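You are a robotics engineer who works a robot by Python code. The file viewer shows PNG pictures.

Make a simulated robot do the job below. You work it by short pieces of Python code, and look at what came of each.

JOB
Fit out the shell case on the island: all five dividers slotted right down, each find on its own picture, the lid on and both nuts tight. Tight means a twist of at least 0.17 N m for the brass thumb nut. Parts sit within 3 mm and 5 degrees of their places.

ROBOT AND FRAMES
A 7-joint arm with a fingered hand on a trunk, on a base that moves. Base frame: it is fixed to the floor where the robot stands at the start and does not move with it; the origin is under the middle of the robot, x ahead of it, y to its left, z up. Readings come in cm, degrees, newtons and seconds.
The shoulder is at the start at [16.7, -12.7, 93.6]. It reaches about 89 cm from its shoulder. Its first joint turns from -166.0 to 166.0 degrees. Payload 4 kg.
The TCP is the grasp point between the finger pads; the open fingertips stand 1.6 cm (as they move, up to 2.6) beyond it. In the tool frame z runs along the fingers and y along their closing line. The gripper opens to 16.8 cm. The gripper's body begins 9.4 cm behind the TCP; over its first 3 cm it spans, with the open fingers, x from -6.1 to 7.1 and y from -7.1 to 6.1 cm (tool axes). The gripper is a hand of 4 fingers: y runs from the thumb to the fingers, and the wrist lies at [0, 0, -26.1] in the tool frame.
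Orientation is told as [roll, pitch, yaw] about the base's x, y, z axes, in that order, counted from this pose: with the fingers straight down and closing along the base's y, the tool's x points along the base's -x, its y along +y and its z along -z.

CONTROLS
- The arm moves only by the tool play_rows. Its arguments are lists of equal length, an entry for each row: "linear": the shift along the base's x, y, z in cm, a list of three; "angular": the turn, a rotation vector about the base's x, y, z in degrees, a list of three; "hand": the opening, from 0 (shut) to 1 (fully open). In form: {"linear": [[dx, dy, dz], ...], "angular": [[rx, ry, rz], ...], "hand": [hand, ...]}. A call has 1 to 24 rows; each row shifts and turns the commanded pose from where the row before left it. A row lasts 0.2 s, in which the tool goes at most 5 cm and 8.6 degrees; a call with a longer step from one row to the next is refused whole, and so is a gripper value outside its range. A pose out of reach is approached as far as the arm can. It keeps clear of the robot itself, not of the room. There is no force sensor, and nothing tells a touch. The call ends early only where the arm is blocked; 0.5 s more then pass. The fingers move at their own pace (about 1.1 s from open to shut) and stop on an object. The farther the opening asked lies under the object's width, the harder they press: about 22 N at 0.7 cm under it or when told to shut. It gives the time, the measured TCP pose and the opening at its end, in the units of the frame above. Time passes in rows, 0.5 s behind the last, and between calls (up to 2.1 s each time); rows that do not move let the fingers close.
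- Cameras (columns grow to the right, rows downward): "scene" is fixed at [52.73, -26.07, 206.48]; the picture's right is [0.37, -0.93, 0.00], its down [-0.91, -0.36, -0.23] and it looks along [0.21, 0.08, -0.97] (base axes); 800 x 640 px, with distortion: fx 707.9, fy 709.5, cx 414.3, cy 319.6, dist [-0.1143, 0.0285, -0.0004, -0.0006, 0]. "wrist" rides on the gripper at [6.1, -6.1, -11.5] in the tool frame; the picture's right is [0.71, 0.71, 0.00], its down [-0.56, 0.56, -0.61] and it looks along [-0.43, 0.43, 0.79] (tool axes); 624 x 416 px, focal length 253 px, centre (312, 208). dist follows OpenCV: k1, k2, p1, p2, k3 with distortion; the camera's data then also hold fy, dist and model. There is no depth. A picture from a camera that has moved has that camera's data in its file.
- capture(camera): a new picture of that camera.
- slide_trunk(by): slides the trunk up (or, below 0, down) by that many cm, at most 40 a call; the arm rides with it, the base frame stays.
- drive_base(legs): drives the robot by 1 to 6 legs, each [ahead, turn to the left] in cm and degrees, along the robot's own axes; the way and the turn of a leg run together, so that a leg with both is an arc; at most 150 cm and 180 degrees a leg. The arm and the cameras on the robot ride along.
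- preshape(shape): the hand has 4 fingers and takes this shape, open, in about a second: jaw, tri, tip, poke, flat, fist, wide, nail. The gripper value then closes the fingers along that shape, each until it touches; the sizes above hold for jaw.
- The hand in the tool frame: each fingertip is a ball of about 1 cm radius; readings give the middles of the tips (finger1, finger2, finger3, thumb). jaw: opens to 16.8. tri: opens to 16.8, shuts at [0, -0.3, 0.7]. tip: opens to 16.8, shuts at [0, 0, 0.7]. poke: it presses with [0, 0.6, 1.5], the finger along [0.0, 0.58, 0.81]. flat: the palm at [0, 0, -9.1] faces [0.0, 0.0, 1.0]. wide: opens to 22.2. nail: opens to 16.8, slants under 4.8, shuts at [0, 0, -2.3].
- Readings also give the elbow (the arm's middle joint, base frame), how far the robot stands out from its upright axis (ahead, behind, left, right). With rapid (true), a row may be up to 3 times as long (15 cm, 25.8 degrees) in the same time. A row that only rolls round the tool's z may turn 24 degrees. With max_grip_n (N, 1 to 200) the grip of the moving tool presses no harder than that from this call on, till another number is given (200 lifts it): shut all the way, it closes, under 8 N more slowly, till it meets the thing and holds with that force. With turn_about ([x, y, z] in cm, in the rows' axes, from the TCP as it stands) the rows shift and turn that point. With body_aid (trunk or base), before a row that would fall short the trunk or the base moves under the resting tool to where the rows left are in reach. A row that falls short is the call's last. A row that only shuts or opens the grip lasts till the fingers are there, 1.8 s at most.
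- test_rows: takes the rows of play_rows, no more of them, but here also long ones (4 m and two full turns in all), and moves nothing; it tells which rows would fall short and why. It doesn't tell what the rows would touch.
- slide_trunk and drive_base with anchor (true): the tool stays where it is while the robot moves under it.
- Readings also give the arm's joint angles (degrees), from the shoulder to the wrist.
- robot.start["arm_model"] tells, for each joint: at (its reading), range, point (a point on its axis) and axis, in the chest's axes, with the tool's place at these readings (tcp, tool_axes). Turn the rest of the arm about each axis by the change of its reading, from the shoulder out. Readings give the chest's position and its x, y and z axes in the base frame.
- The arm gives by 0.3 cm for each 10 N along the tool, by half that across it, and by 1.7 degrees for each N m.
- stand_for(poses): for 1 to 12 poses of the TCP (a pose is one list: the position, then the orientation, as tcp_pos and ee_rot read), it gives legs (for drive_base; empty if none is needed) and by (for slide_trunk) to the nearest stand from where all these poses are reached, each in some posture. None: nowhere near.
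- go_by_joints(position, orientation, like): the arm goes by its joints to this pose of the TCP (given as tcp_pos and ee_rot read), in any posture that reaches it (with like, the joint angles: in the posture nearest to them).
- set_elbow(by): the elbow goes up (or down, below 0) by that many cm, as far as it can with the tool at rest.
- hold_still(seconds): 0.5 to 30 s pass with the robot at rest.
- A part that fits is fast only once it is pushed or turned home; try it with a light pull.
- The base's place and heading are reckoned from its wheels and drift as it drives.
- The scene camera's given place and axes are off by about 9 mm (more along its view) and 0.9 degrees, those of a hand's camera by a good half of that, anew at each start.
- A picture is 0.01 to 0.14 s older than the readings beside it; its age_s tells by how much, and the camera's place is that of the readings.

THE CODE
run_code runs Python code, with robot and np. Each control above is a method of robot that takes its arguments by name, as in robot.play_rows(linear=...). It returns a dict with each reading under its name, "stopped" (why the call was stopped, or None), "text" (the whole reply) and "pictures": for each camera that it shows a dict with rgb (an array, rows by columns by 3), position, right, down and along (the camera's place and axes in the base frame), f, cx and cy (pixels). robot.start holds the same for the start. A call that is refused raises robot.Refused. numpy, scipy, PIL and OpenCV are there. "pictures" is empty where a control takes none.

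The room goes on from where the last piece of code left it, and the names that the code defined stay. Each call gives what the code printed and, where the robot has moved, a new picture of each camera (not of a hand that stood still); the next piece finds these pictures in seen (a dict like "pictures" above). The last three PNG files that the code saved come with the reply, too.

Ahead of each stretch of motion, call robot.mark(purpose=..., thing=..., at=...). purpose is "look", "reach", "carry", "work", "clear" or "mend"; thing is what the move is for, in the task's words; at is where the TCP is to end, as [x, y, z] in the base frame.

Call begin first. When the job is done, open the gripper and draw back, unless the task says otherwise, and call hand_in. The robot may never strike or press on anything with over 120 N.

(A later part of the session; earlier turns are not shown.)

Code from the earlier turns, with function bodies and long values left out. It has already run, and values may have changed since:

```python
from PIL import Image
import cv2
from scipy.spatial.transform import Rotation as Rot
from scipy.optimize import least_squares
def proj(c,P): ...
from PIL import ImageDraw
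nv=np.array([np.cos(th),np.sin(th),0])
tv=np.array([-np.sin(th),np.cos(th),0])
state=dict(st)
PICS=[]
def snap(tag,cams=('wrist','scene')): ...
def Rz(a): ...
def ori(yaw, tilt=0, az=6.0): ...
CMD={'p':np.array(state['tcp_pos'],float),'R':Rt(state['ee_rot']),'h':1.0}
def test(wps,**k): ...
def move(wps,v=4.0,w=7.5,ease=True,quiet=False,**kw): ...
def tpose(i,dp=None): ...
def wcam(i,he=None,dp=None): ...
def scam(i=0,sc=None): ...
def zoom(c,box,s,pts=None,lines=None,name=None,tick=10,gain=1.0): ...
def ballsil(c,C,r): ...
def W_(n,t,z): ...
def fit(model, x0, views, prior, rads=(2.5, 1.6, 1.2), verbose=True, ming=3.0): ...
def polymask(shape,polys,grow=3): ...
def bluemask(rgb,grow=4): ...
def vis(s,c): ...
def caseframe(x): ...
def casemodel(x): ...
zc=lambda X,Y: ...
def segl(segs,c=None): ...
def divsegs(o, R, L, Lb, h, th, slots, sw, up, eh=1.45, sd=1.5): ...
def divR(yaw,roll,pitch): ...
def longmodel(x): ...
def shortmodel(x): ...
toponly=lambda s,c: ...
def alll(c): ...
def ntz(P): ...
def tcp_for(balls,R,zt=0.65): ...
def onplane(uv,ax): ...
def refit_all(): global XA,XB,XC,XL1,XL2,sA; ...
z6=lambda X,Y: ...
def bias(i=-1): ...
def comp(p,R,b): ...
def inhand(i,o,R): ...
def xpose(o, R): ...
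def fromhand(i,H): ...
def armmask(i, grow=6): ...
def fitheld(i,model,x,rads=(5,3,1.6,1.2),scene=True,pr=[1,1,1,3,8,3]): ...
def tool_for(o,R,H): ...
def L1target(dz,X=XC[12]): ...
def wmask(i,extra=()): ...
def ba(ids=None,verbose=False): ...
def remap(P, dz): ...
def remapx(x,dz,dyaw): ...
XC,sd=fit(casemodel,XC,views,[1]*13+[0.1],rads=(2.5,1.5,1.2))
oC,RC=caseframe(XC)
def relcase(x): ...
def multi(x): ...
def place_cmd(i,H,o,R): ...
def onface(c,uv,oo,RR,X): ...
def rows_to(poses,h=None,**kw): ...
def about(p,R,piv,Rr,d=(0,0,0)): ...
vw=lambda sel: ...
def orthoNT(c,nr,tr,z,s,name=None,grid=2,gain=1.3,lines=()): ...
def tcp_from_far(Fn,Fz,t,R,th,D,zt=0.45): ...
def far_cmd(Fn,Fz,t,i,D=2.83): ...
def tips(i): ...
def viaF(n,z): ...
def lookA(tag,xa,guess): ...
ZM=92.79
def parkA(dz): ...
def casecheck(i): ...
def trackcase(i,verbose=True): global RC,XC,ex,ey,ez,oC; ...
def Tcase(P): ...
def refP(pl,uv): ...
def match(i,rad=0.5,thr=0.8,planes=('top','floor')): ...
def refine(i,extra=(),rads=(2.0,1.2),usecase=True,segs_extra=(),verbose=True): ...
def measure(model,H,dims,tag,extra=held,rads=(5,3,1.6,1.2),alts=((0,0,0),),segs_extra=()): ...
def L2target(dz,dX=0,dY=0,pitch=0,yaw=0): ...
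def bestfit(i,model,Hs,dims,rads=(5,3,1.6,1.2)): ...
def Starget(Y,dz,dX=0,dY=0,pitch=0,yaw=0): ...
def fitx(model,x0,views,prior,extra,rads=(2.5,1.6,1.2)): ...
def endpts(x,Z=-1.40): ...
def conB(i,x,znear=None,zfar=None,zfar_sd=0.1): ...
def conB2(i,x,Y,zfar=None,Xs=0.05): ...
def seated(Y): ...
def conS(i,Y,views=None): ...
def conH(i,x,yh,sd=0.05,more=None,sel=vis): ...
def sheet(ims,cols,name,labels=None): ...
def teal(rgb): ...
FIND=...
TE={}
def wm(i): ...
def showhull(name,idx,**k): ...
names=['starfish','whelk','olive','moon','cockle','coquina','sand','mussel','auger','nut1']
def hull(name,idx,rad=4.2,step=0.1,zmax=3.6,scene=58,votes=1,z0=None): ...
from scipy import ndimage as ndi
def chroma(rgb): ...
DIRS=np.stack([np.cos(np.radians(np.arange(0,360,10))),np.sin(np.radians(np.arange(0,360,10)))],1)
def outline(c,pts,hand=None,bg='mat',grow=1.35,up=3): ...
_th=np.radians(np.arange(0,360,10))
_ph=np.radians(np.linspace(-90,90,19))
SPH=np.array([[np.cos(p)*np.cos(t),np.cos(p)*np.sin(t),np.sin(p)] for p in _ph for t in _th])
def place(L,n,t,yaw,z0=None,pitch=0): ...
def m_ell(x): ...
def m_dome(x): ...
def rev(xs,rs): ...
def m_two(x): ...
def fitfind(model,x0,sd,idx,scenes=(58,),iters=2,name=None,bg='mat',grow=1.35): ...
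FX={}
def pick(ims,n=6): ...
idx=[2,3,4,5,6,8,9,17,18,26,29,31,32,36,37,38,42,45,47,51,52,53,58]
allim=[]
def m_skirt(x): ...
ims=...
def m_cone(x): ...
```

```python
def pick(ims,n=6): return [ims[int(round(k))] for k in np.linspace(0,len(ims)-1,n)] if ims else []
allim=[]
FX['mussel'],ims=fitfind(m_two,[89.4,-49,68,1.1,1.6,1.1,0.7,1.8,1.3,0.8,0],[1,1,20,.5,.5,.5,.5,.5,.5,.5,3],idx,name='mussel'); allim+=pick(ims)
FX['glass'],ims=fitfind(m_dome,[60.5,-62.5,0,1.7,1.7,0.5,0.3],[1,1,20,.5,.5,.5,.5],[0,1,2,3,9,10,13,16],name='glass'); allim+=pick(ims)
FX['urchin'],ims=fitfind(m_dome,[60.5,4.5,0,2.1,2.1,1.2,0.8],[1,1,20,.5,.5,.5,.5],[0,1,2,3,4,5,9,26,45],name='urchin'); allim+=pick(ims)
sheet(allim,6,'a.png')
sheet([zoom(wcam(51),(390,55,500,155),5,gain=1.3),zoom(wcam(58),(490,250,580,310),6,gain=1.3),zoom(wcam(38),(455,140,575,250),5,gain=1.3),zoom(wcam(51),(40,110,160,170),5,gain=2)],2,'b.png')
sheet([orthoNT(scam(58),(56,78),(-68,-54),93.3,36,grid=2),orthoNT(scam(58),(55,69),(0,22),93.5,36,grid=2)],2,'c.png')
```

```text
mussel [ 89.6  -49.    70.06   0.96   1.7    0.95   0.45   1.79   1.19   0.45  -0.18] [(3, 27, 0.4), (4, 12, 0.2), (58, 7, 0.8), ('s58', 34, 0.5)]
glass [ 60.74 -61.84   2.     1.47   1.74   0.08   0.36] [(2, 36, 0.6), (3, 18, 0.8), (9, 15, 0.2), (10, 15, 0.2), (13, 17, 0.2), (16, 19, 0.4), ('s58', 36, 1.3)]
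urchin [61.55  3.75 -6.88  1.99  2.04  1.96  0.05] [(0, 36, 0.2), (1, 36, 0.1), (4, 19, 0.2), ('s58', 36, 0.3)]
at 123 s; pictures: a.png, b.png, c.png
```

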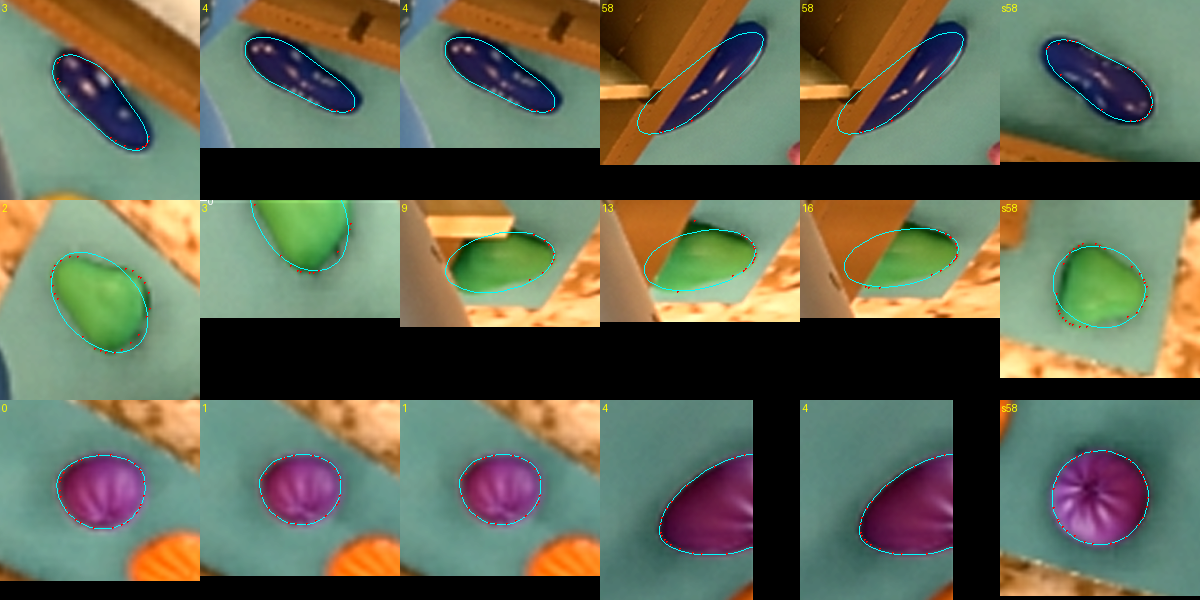

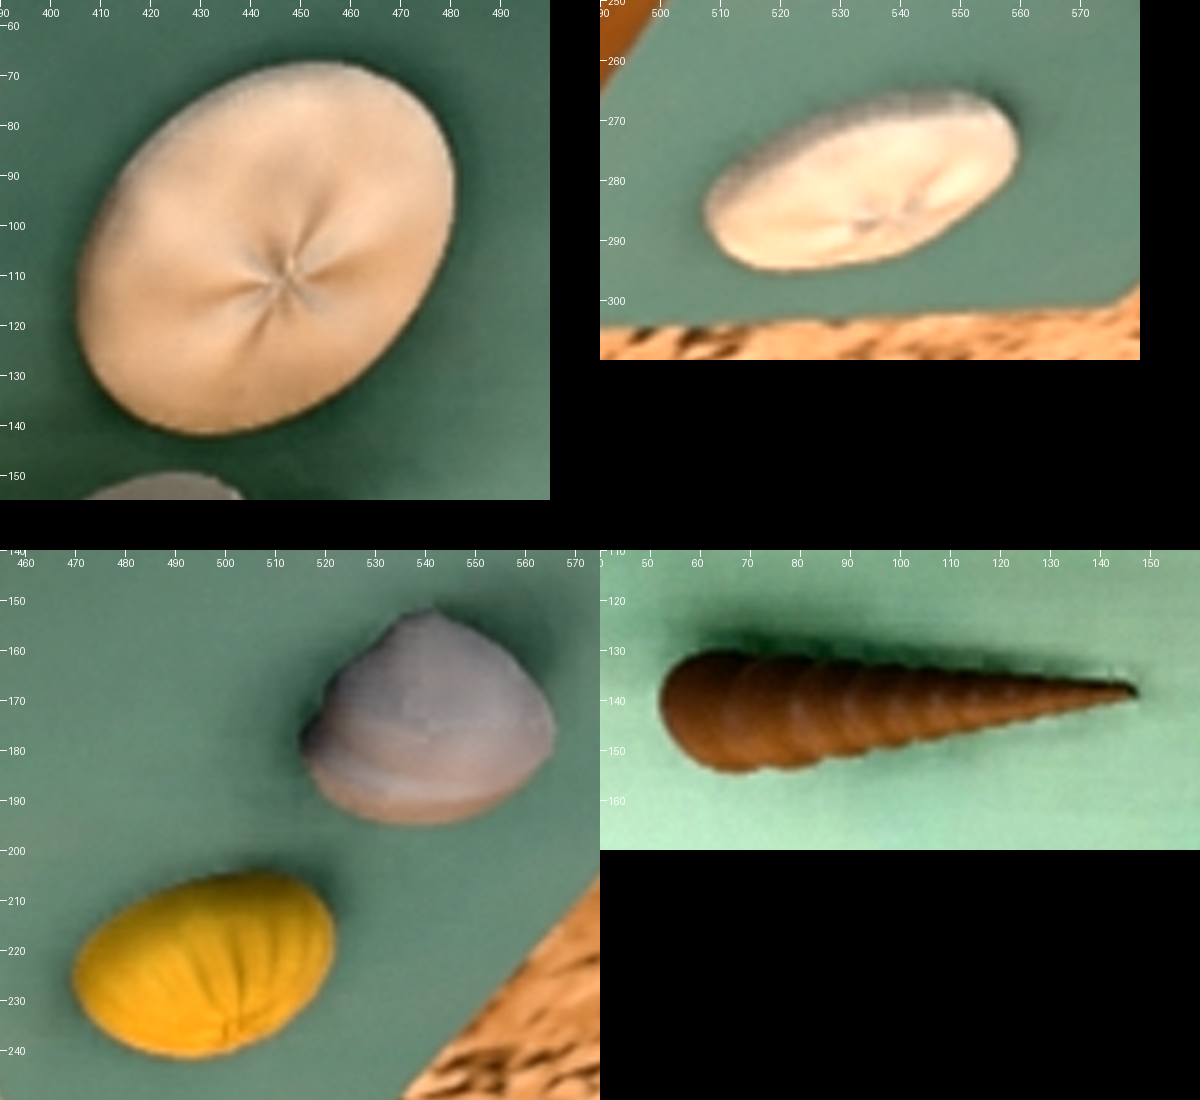

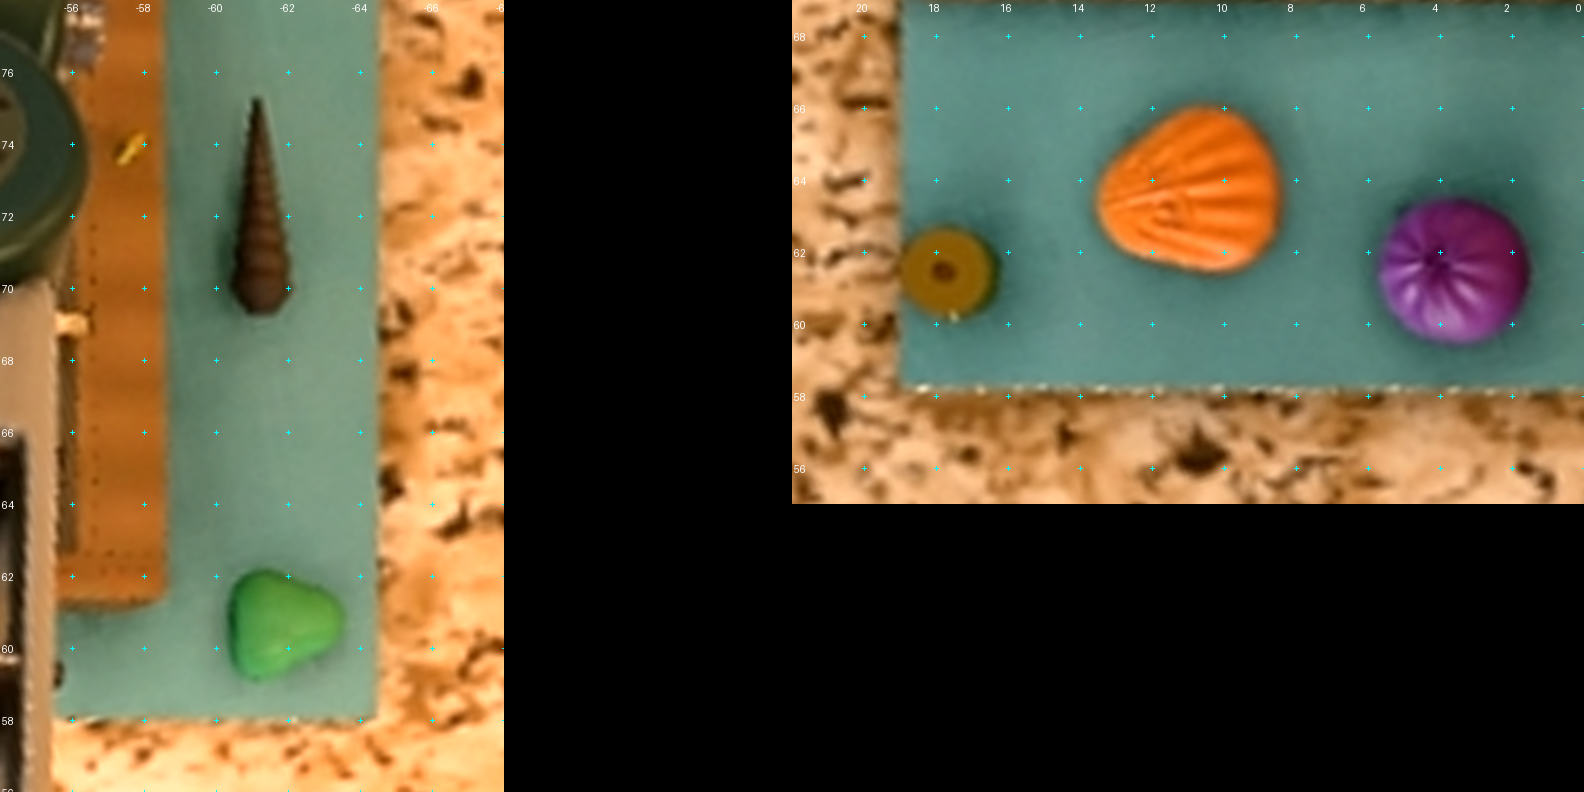

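```python
def toolcam(i):
    c=wcam(i); p,R=tpose(i); d=dict(c)
    d.update(position=R.T@(np.array(c['position'])-p),right=R.T@c['right'],down=R.T@c['down'],along=R.T@c['along']); return d
FD=np.array([[1,0,0],[0,1,0],[-1,0,0],[0,-1,0]],float)
def fplane(i,k,rr=(-1,12),zr=(-9,3),s=30,lines=()):
    c=toolcam(i); rs=np.arange(rr[0],rr[1],1/s); zs=np.arange(zr[0],zr[1],1/s); Z,Rr=np.meshgrid(zs,rs,indexing='ij')
    P=np.outer(Rr.ravel(),FD[k]); P[:,2]=Z.ravel(); uv=proj(c,P).astype(np.float32)
    im=cv2.remap(c['rgb'],uv[:,0].reshape(Z.shape),uv[:,1].reshape(Z.shape),cv2.INTER_CUBIC); im=Image.fromarray(np.clip(im*1.4,0,255).astype(np.uint8)); d=ImageDraw.Draw(im)
    for r in range(int(np.ceil(rr[0])),int(rr[1])):
        d.text(((r-rr[0])*s,0),str(r),fill='white')
        for z in range(int(np.ceil(zr[0])),int(zr[1])):
            a,b=(r-rr[0])*s,(z-zr[0])*s; d.line([(a-2,b),(a+2,b)],fill='yellow'); d.line([(a,b-2),(a,b+2)],fill='yellow')
    for z in range(int(np.ceil(zr[0])),int(zr[1])): d.text((0,(z-zr[0])*s),str(z),fill='white')
    return im
L=[(51,0),(51,1),(6,0),(6,1),(5,0),(5,1),(4,0),(4,1)]
sheet([fplane(i,k) for i,k in L],4,'a.png',[(i,k,PICS[i]['state']['grip_width']) for i,k in L])
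sheet([zoom(wcam(51),(120,120,500,370),3,gain=1.4,tick=20)],1,'b.png')
for i in (0,4,5,6,51,17,58): print(PICS[i]['state']['grip_width'],PICS[i]['state']['fingertips'])
```

```text
16.77 [[9.29, 0.04, 0.68], [-0.02, 9.32, 0.68], [-9.37, -0.01, 0.71], [0.01, -9.32, 0.69]]
13.54 [[7.59, -0.01, 0.74], [-0.03, 7.62, 0.77], [-7.6, 0.01, 0.75], [-0.01, -7.66, 0.75]]
9.96 [[5.95, 0.01, 0.6], [0.06, 5.81, 0.59], [-5.91, -0.03, 0.58], [-0.01, -5.9, 0.71]]
4.48 [[2.4, 0.04, 0.32], [0.07, 2.36, 0.33], [-2.35, -0.01, 0.28], [0.0, -2.72, 0.45]]
3.23 [[2.72, -0.02, 0.74], [0.04, 2.66, 0.65], [-2.66, -0.06, 0.72], [0.08, -2.55, 0.63]]
2.83 [[2.24, 0.01, 0.62], [-0.02, 2.29, 0.58], [-2.3, 0.03, 0.63], [-0.05, -2.43, 0.59]]
1.02 [[0.94, 0.01, 0.52], [-0.05, 1.04, 0.49], [-0.94, 0.05, 0.43], [0.02, -0.99, 0.43]]
at 123 s; pictures: a.png, b.png
```

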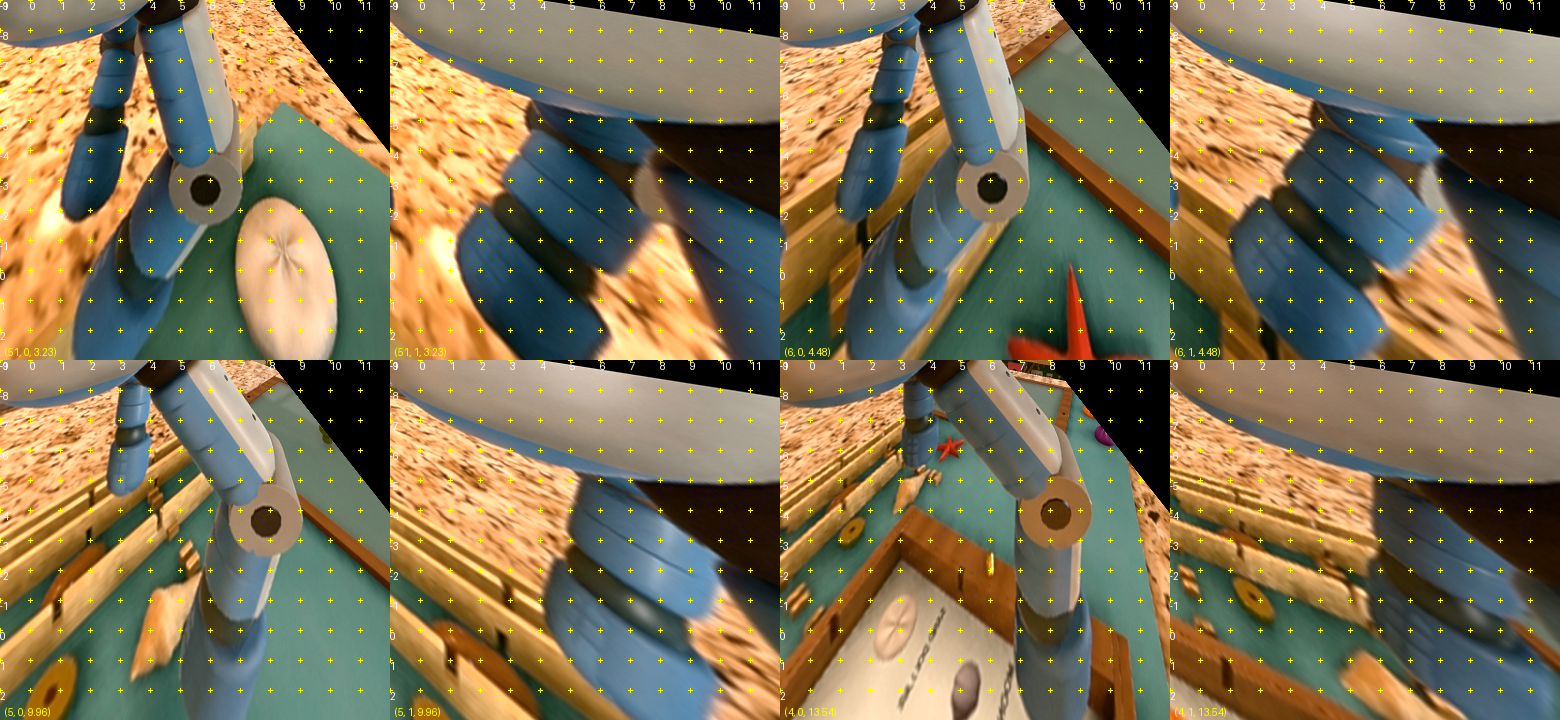

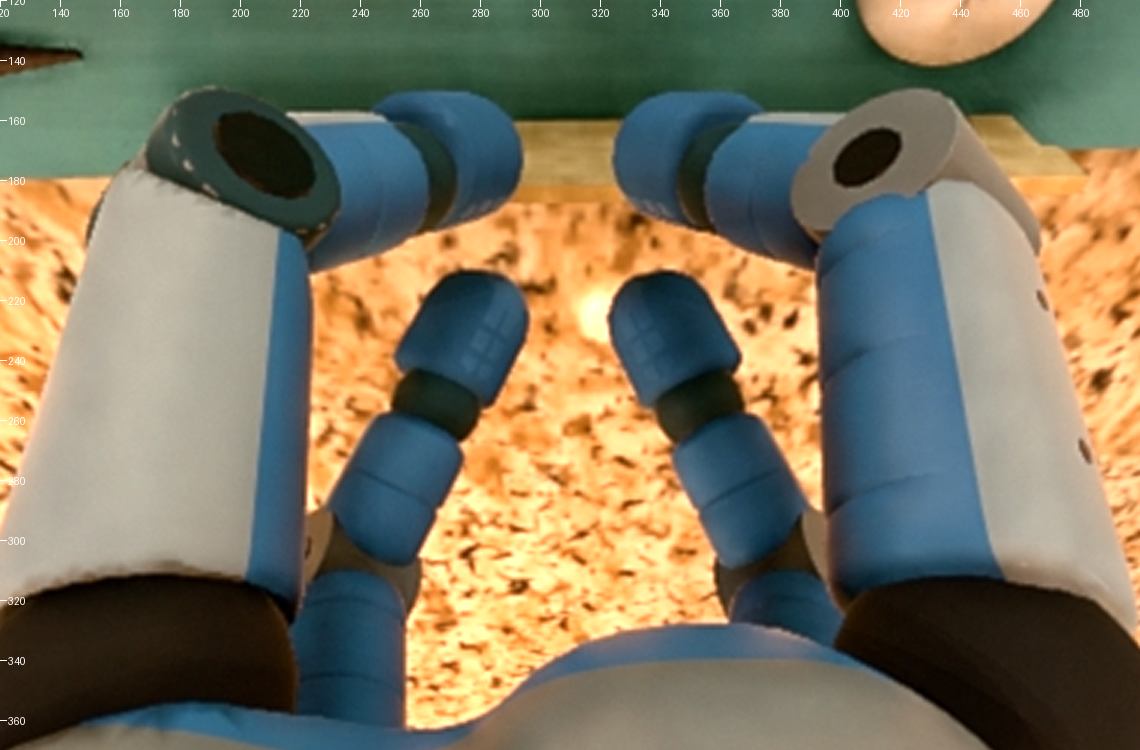

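```python
J1=np.array([4.5,-10.3]); L1,L2=6.0,6.05
def knee(r,z=0.72):
    T=np.array([r,z]); d=T-J1; D=np.linalg.norm(d); a=(L1**2-L2**2+D*D)/(2*D); h=np.sqrt(max(L1**2-a*a,0)); u=d/D
    return J1+a*u+h*np.array([u[1],-u[0]])
def fingerpts(p,R,r,which=(0,1,2,3),z=0.72,n=13):
    r=np.broadcast_to(r,(4,)); out=[]
    for k in which:
        K=knee(r[k],z); Q=np.linspace([r[k],z],K,n); P=np.outer(Q[:,0],FD[k]); P[:,2]=Q[:,1]; out.append(P)
    return p+np.concatenate(out)@R.T
def caseboxes():
    zt=XC[3]; hy,hx,oy,ox=XC[4:8]; B=[(hx,ox,-oy,oy,zt),(-ox,-hx,-oy,oy,zt),(-ox,ox,hy,oy,zt),(-ox,ox,-oy,-hy,zt),(-ox,ox,-oy,oy,93.56)]
    B+=[(-hx,hx,y-.25,y+.25,zt-.26) for y in XC[8:11]]+[(x-.25,x+.25,-hy,hy,zt-.26) for x in XC[11:13]]+[(-.3,.3,s*16.35-.3,s*16.35+.3,98.45) for s in(1,-1)]
    return np.array(B)
def casedist(P):
    Q=(P-oC)@RC; B=caseboxes()
    dx=np.maximum(np.maximum(B[:,0]-Q[:,0:1],Q[:,0:1]-B[:,1]),0); dy=np.maximum(np.maximum(B[:,2]-Q[:,1:2],Q[:,1:2]-B[:,3]),0); dz=np.maximum(Q[:,2:3]-B[:,4],0)
    return np.sqrt(dx*dx+dy*dy+dz*dz).min(1)
def gap(p,R,r,which=(0,1,2,3),rad=1.15): return casedist(fingerpts(p,R,r,which,n=25)).min()-rad
def C_(X,Y,z): return oC+RC@np.array([X,Y,z])
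def cxy(P): return ((np.array(P)-oC)@RC).round(2)
print([ (r,np.degrees(np.arctan2(knee(r)[0]-r,0.72-knee(r)[1])).round()) for r in (1.08,2,2.7,3.3,4.5,6,7.8)])
# pictures in the case frame (from the ortho view: 30 px/cm)
PX=dict(sand=(195,195),scallop=(395,194),starfish=(616,203),whelk=(866,197),moon=(193,424),urchin=(394,424),cockle=(616,424),mussel=(866,425),coquina=(194,625),glass=(394,626),olive=(614,625),auger=(865,626))
PC={k:cxy(Tcase(W_(87-v/30,-22-u/30,93.56)))[:2] for k,(u,v) in PX.items()}; print(PC)
FX['auger'],ims=fitfind(m_cone,[72.3,-61.2,1,3.05,0.8,0.9,0.08,7],[1,1,20,.5,.5,.5,.1,5],[3,4,9,10,13,16,51,52],name='auger',grow=1.15)
if ims: sheet(ims,5,'a.png')
sheet([zoom(wcam(9),(485,55,560,160),6,gain=2),zoom(wcam(13),(495,30,590,150),6,gain=2)],2,'b.png')
```

```text
[(1.08, np.float64(34.0)), (2, np.float64(33.0)), (2.7, np.float64(31.0)), (3.3, np.float64(29.0)), (4.5, np.float64(24.0)), (6, np.float64(15.0)), (7.8, np.float64(1.0))]
{'sand': array([ 7.38, 11.82]), 'scallop': array([7.43, 5.16]), 'starfish': array([ 7.15, -2.21]), 'whelk': array([  7.38, -10.54]), 'moon': array([-0.25, 11.87]), 'urchin': array([-0.23,  5.17]), 'cockle': array([-0.21, -2.23]), 'mussel': array([ -0.22, -10.56]), 'coquina': array([-6.95, 11.82]), 'glass': array([-6.97,  5.15]), 'olive': array([-6.91, -2.18]), 'auger': array([ -6.92, -10.55])}
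auger [ 72.37 -61.21  -0.67   2.98   0.7    0.61   0.05   6.98] [(3, 22, 0.8), (9, 30, 0.4), (10, 24, 0.4), (13, 15, 0.4), (16, 6, 1.3), (51, 36, 0.4), (52, 36, 0.7), ('s58', 36, 1.1)]
at 123 s; pictures: a.png, b.png
```

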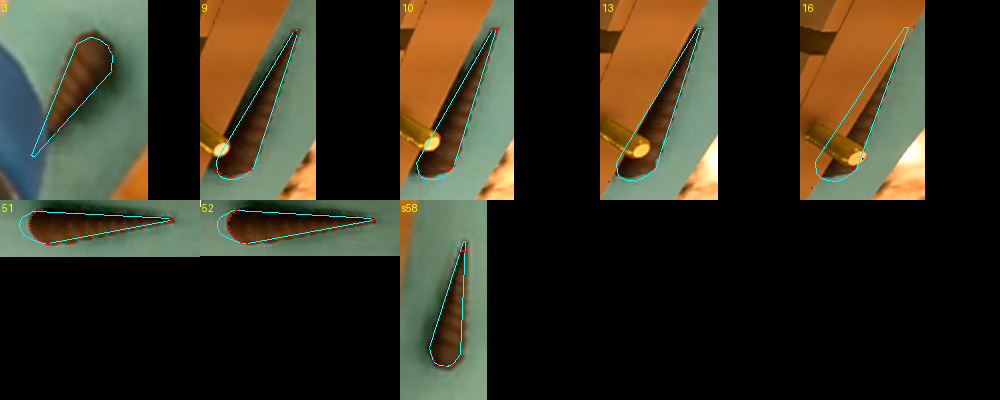

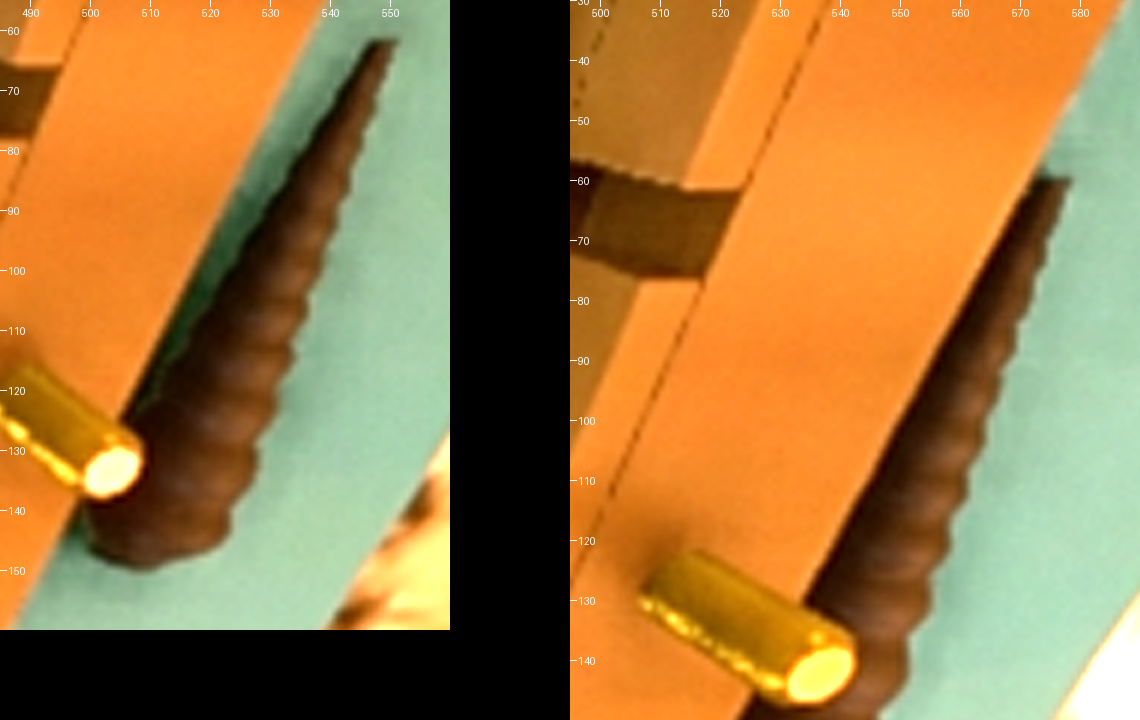

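```python
def reach(p,R):
    r=robot.test_rows(linear=[(np.array(p)-CMD['p']).tolist()],angular=[np.degrees(Rot.from_matrix(R@CMD['R'].T).as_rotvec()).tolist()],hand=[0.3]); return r
r=reach(W_(97.5,-46.3,94.5),ori(-129,0)); print({k:v for k,v in r.items() if k!='pictures'})
print(robot.start['arm_model'])
```

```text
{'stopped': None, 'text': "would fall short: row 1 (row 1: the arm can't take that pose from this posture; short by 3.1 cm and 0.0 degrees; no clear posture reaches the last pose from here; it does with the base 10.0 cm ahead and 0.0 to the left; it does with the tool turned by [2.0, -15.0, 0.0] degrees about the base axes; with body_aid the robot looks for a place from which the rows are in reach)\nfingertips at the last pose, as now bent (base frame): [[102.4, -35.0, 94.0], [102.6, -36.4, 94.1], [101.2, -36.6, 94.1], [101.0, -35.2, 94.1]]", 'would fall short': "row 1 (row 1: the arm can't take that pose from this posture; short by 3.1 cm and 0.0 degrees; no clear posture reaches the last pose from here; it does with the base 10.0 cm ahead and 0.0 to the left; it does with the tool turned by [2.0, -15.0, 0.0] degrees about the base axes; with body_aid the robot looks for a place from which the rows are in reach)", 'fingertips at the last pose, as now bent (base frame)': [[102.4, -35.0, 94.0], [102.6, -36.4, 94.1], [101.2, -36.6, 94.1], [101.0, -35.2, 94.1]]}
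{'at': [49.95, -36.35, -8.81, 81.05, -0.02, 107.75, -103.58], 'range': [[-164.0, 164.0], [-135.0, 135.0], [-84.0, 118.0], [2.0, 147.0], [-84.0, 84.0], [-115.0, 115.0], [-172.0, 172.0]], 'point': [[6.0, 0.0, -15.97], [16.68, -12.7, -7.97], [16.68, -12.7, 0.01], [16.23, -12.59, 26.48], [34.74, -17.07, 36.35], [41.68, -18.75, 38.63], [41.68, -18.75, 31.63]], 'axis': [[0.0, 0.0, -1.0], [0.0, 0.0, -1.0], [0.2351, 0.972, 0.0], [0.2351, 0.972, 0.0], [0.2964, -0.0717, -0.9524], [0.2348, 0.972, -0.0001], [0.0001, -0.0002, -1.0]], 'slides': [False, False, False, False, False, False, False], 'tcp': [41.68, -18.75, 12.56], 'tool_axes': [[-1.0, 0.0, -0.0001], [0.0, 1.0, -0.0002], [0.0001, -0.0002, -1.0]]}
at 123 s; pictures: scene, wrist
```

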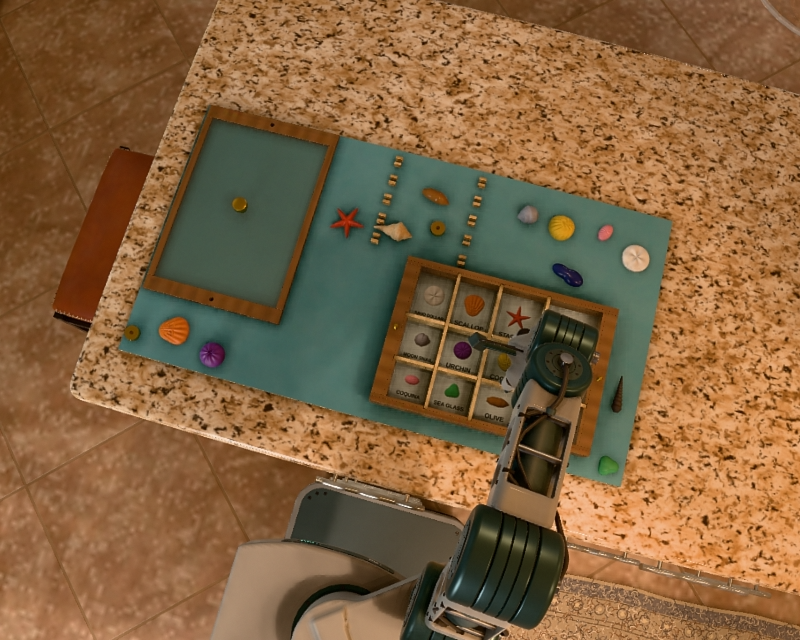

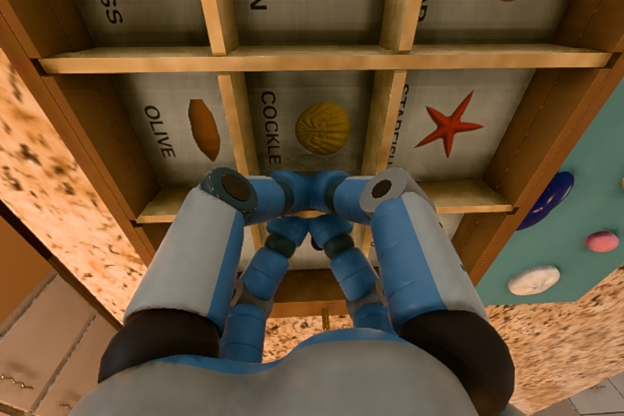

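```python
def m_cone2(x): # n,t,yaw,halflen,r,pos of widest,height ratio,lower ratio
    u=np.linspace(0,1,6); xs=list(-x[3]+x[5]*(1-np.cos(u*np.pi/2)))+[x[3]]; rs=list(x[4]*np.sin(u*np.pi/2))+[0.08]
    L=rev(xs,rs); L[:,2]*=np.where(L[:,2]>0,x[6],abs(x[7])); return place(L,*x[:3],pitch=x[8])
FX['auger'],ims=fitfind(m_cone2,[72.4,-61.2,0,3.0,0.8,0.8,1.0,0.4,1],[1,1,20,.5,.5,.5,.5,.5,4],[3,9,10,13,51,52],name='auger',grow=1.15)
sheet(ims,7,'a.png')
from scipy.spatial import ConvexHull
def hulldist(Pm,Q):
    E=ConvexHull(Pm).equations; return (np.atleast_2d(Q)@E[:,:3].T+E[:,3]).max(1)
Pa=m_cone2(FX['auger']); Rg=ori(-129)
for nc in (71.2,71.6):
  for tc in (-62.2,-62.5,-62.8):
    for r in (3.0,3.4,3.8,4.2):
        p=W_(nc,tc,94.5); print(nc,tc,r,'wall %.2f'%gap(p,Rg,r),'auger',(hulldist(Pa,fingerpts(p,Rg,r,n=2)[::2])-1.08).round(2))
```

```text
auger [ 72.34 -61.29   0.72   2.97   0.8    0.88   1.17  -0.     2.73] [(3, 21, 0.3), (9, 30, 0.3), (10, 24, 0.2), (13, 14, 0.1), (51, 36, 0.2), (52, 36, 0.3), ('s58', 36, 0.4)]
71.2 -62.2 3.0 wall -0.16 auger [ 0.01  1.68  1.42 -0.07]
71.2 -62.2 3.4 wall -0.34 auger [0.3  2.   1.78 0.31]
71.2 -62.2 3.8 wall -0.54 auger [0.58 2.32 2.15 0.69]
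71.2 -62.2 4.2 wall -0.72 auger [0.89 2.64 2.51 1.08]
71.2 -62.5 3.0 wall 0.12 auger [-0.22  1.97  1.68 -0.25]
71.2 -62.5 3.4 wall -0.07 auger [0.04 2.29 2.05 0.11]
71.2 -62.5 3.8 wall -0.25 auger [0.33 2.61 2.41 0.49]
71.2 -62.5 4.2 wall -0.43 auger [0.61 2.93 2.78 0.87]
71.2 -62.8 3.0 wall 0.39 auger [-0.42  2.26  1.95 -0.42]
71.2 -62.8 3.4 wall 0.21 auger [-0.18  2.58  2.32 -0.07]
71.2 -62.8 3.8 wall 0.03 auger [0.08 2.9  2.68 0.29]
71.2 -62.8 4.2 wall -0.15 auger [0.36 3.22 3.05 0.67]
71.6 -62.2 3.0 wall -0.16 auger [ 0.08  1.75  1.29 -0.28]
71.6 -62.2 3.4 wall -0.34 auger [0.36 2.07 1.62 0.08]
71.6 -62.2 3.8 wall -0.54 auger [0.65 2.39 1.99 0.43]
71.6 -62.2 4.2 wall -0.72 auger [0.95 2.7  2.35 0.81]
71.6 -62.5 3.0 wall 0.12 auger [-0.15  2.04  1.58 -0.51]
71.6 -62.5 3.4 wall -0.07 auger [ 0.11  2.36  1.89 -0.16]
71.6 -62.5 3.8 wall -0.25 auger [0.39 2.67 2.25 0.22]
71.6 -62.5 4.2 wall -0.43 auger [0.68 2.99 2.62 0.6 ]
71.6 -62.8 3.0 wall 0.40 auger [-0.35  2.33  1.87 -0.7 ]
71.6 -62.8 3.4 wall 0.21 auger [-0.12  2.64  2.18 -0.34]
71.6 -62.8 3.8 wall 0.03 auger [0.15 2.96 2.52 0.02]
71.6 -62.8 4.2 wall -0.15 auger [0.42 3.28 2.89 0.4 ]
at 123 s; pictures: a.png
```

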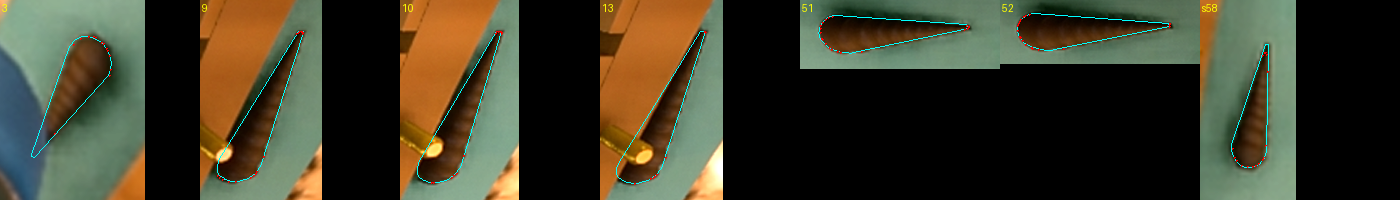

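```python
def hof(r): return float(np.clip(2*(r-1.08)/16.8,0,1))
p,R=CMD['p'].copy(),CMD['R'].copy()
robot.mark(purpose='clear',thing='short divider',at=(p+[0,0,5.6]).round(1).tolist())
rows_to([(p+[0,0,0.2],R,0.12),(p+[0,0,0.3],R,0.12)])
pg=W_(71.3,-62.95,94.5); Rg=ori(-129)
print(test([(p+[0,0,3.0],R,0.12),(p+[0,0,5.6],Rg,0.15),(pg+[0,0,7],Rg,0.34),(pg+[0,0,3.5],Rg,0.342)])['text'][:100])
robot.mark(purpose='reach',thing='auger',at=pg.round(1).tolist())
move([(p+[0,0,3.0],R,0.12,2.5),(p+[0,0,5.6]-tv*2,Rg,0.15),(pg+[0,0,7]+tv*1.0,Rg,0.342),(pg+[0,0,3.2],Rg,0.342,2.5)])
snap('preAuger'); i=len(PICS)-1; trackcase(i); refine(i); print(i)
```

```text
t 123.8 tcp [76.26, -38.65, 96.14] [2.6, 0.7, -129.3] err [-0.02  0.07 -0.09] [ 0.2 -0.1 -0.1] grip 1.79 q [52.8, -47.7, 13.5, 110.4, 1.8, 53.7, 37.9] chest z 110.57
8 every row is in reach
fingertips at the last pose, as now bent (base frame): [[78.3, -54.0, 97.4], [78.5, -56.0, 97.5], [76.6, -56.2, 97.4], [76.4, -54.2, 97.4]]
every row is in reach
fingertips at the last pose, as now bent (base frame): [[78.3, -54.0, 97.4], [
t 125.9 tcp [77.57, -55.13, 97.69] [-0.3, -0.1, -129.1] err [ 0.08  0.02 -0.01] [ 0.1  0.3 -0.1] grip 5.81 q [60.2, -33.0, 26.8, 87.8, -0.2, 65.7, 17.5] chest z 110.58
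pose corr [-0.044  0.002 -0.058  0.015 -0.009 -0.023] edges 117 matches 96 [0.33, 0.16]
59
at 126 s; pictures: scene, wrist
```

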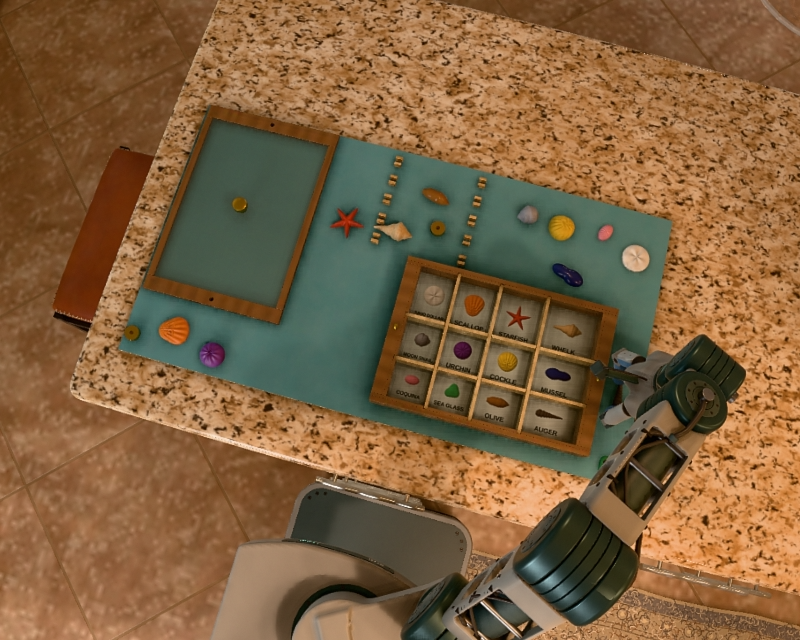

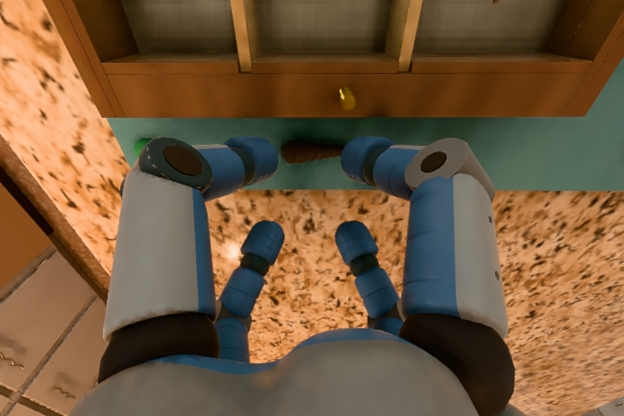

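```python
def hl2(c,P):
    uv=proj(c,P).astype(np.float32); return P[cv2.convexHull(uv,returnPoints=False)[:,0].tolist()+cv2.convexHull(uv,returnPoints=False)[:1,0].tolist()]
c=wcam(59)
zoom(c,(200,70,430,280),5,lines=[(hl2(c,Pa),'yellow')]+[ballsil(c,T,1.08) for T in tips(59)],name='a.png',gain=1.5)
p_,R_=tpose(59); print(ntz(p_),[ntz(T) for T in tips(59)],state['fingertips'])
pp=p_+[0,0,-3.2]; r=PICS[59]['state']['grip_width']/2+1.08
print(gap(pp,R_,r),(hulldist(Pa,fingerpts(pp,R_,r,n=2)[::2])-1.08).round(2))
```

```text
[ 71.33 -62.97  97.57] [array([ 74.15, -60.16,  96.85]), array([ 74.13, -65.8 ,  96.83]), array([ 68.5 , -65.78,  96.85]), array([ 68.51, -60.15,  96.87])] [[3.75, 0.03, 0.66], [0.08, 3.82, 0.72], [-3.76, -0.06, 0.69], [0.01, -3.77, 0.62]]
0.07339069529407238 [0.01 3.2  2.94 0.24]
at 126 s; pictures: a.png
```

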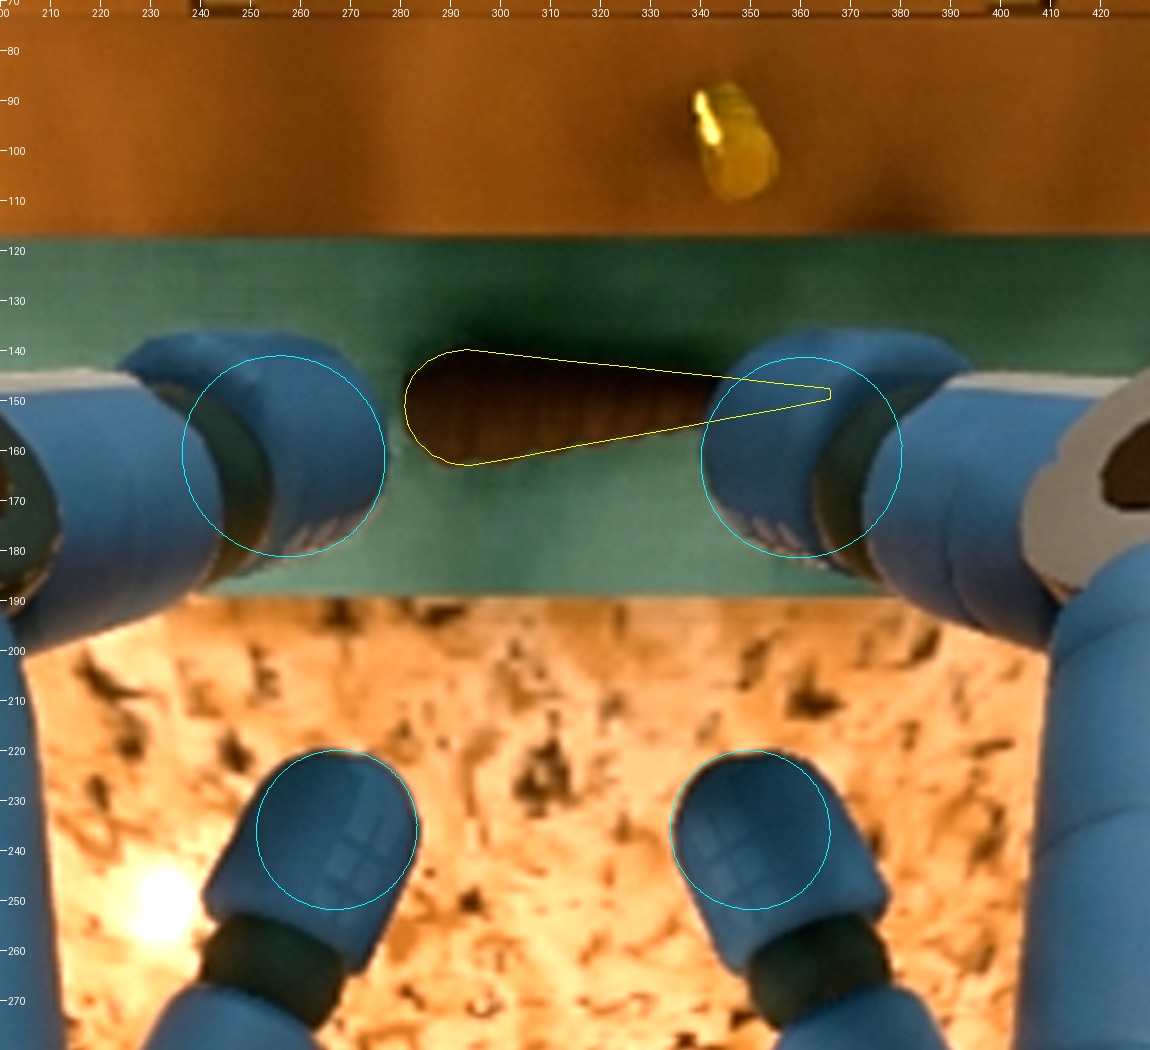

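```python
pg=W_(71.4,-62.95,94.66)
move([(pg+[0,0,0.8],Rg,None,1.5),(pg,Rg,None,0.5)])
snap('atAuger'); i=len(PICS)-1; trackcase(i); refine(i); print(i,ntz(tpose(i)[0]),state['fingertips'])
c=wcam(i); zoom(c,(200,70,430,280),5,lines=[(hl2(c,Pa),'yellow')]+[ballsil(c,T,1.08) for T in tips(i)],name='a.png',gain=1.5)
```

```text
t 127.2 tcp [77.7, -55.09, 94.63] [-0.1, 0.0, -129.2] err [ 0.11  0.05 -0.03] [ 0.1  0.1 -0.2] grip 5.81 q [60.3, -33.3, 29.1, 90.4, -0.2, 60.6, 17.8] chest z 110.58
pose corr [-0.075  0.033  0.031  0.023 -0.052 -0.064] edges 156 matches 67 [0.52, 0.14]
60 [ 71.44 -62.88  94.62] [[3.75, 0.03, 0.66], [0.08, 3.82, 0.72], [-3.76, -0.06, 0.69], [0.01, -3.77, 0.62]]
at 127 s; pictures: scene, wrist, a.png
```

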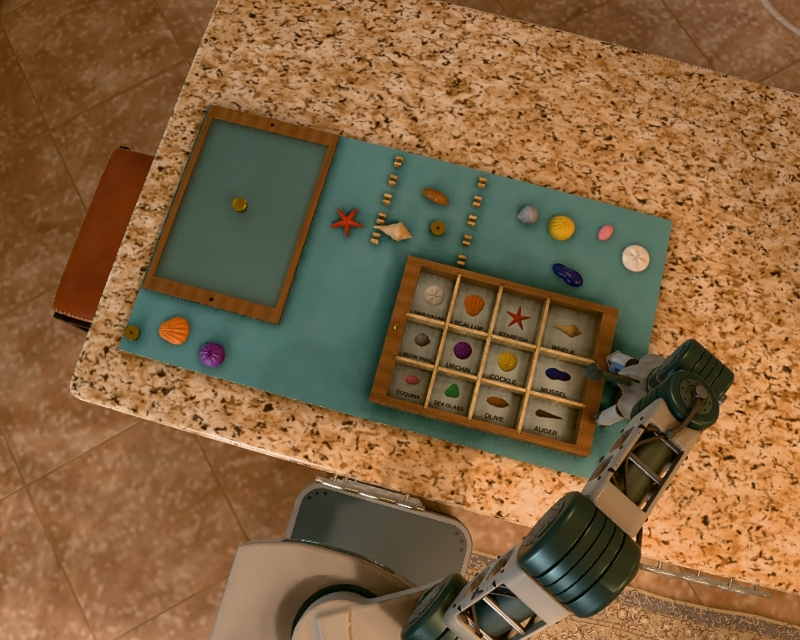

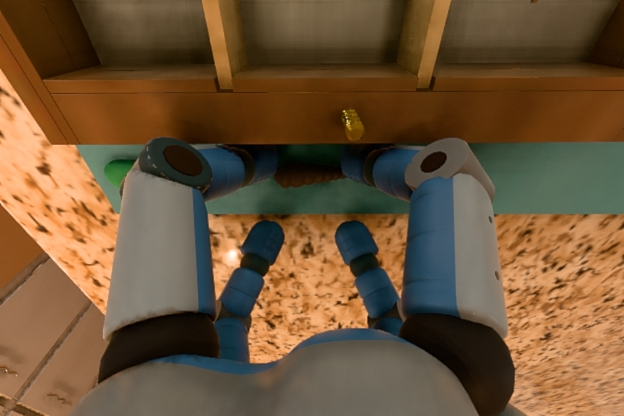

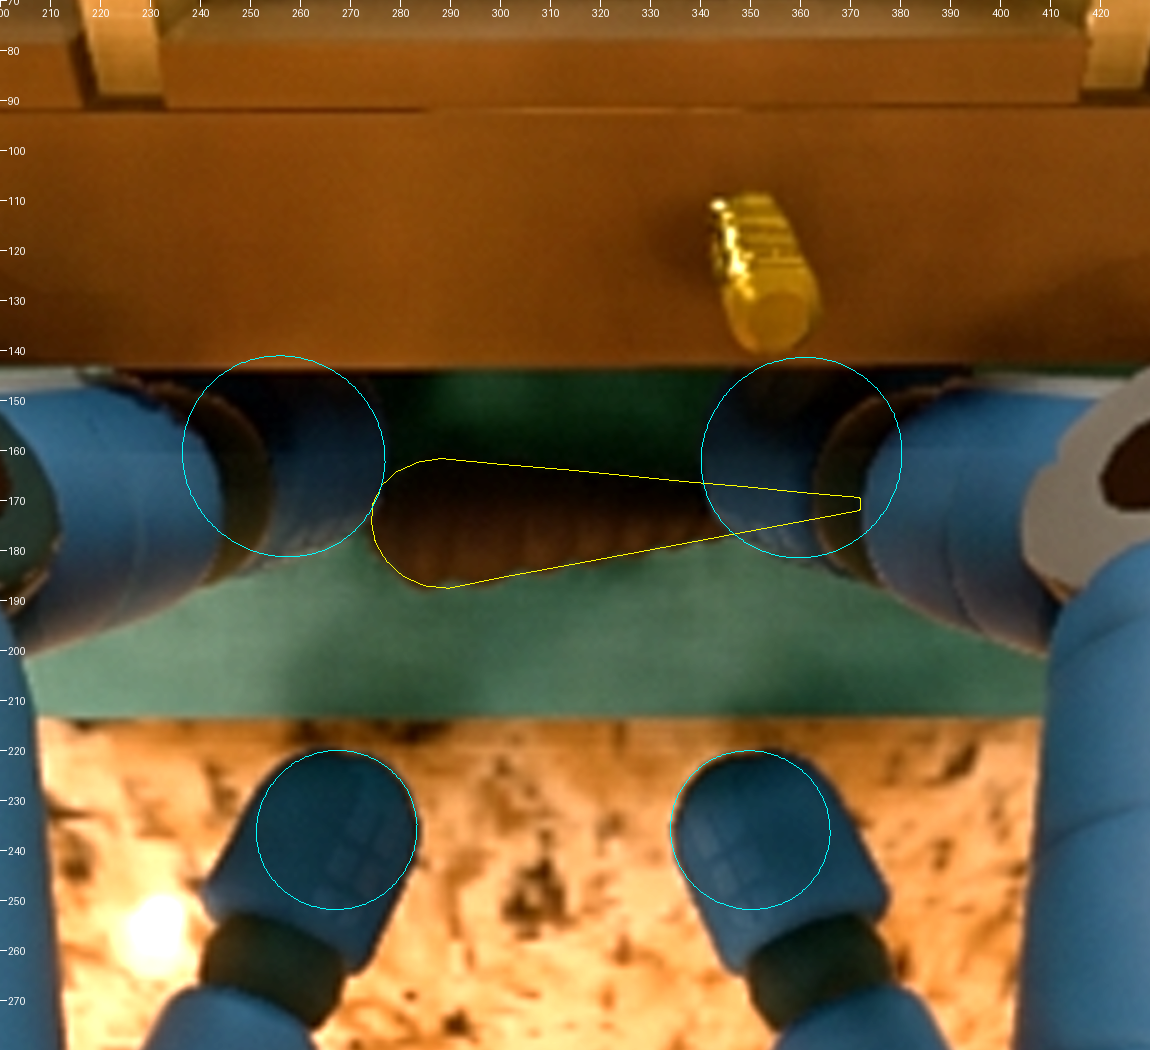

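```python
pg=W_(71.33,-63.0,94.44)
rows_to([(pg,Rg)]); print(state['fingertips'])
rows_to([(pg,Rg,0.0)],max_grip_n=7); print(state['fingertips'])
snap('gripAuger'); i=len(PICS)-1; trackcase(i); refine(i); print(i,ntz(tpose(i)[0]))
c=wcam(i); zoom(c,(200,100,430,280),5,name='a.png',gain=1.6)
```

```text
t 127.6 tcp [77.68, -55.1, 94.62] [-0.1, 0.2, -129.2] err [0.16 0.1  0.18] [ 0.2 -0.  -0.2] grip 5.85 q [60.4, -33.3, 29.0, 90.5, -0.3, 60.5, 17.8] chest z 110.59
[[3.8, -0.01, 0.57], [0.08, 3.82, 0.72], [-3.76, -0.06, 0.69], [0.01, -3.77, 0.62]]
t 128.3 tcp [77.65, -55.01, 94.45] [-0.1, 0.4, -129.2] err [0.13 0.19 0.01] [ 0.4 -0.2 -0.2] grip 4.77 q [60.4, -33.2, 29.0, 90.5, -0.8, 60.5, 18.0] chest z 110.58
[[3.65, -0.09, 0.72], [0.03, 3.26, 0.74], [-3.05, -0.03, 0.67], [-0.03, -3.34, 0.6]]
pose corr [ 0.016  0.046  0.149  0.026 -0.041  0.048] edges 153 matches 64 [0.6, 0.16]
61 [ 71.48 -62.78  94.69]
at 129 s; pictures: scene, wrist, a.png
```

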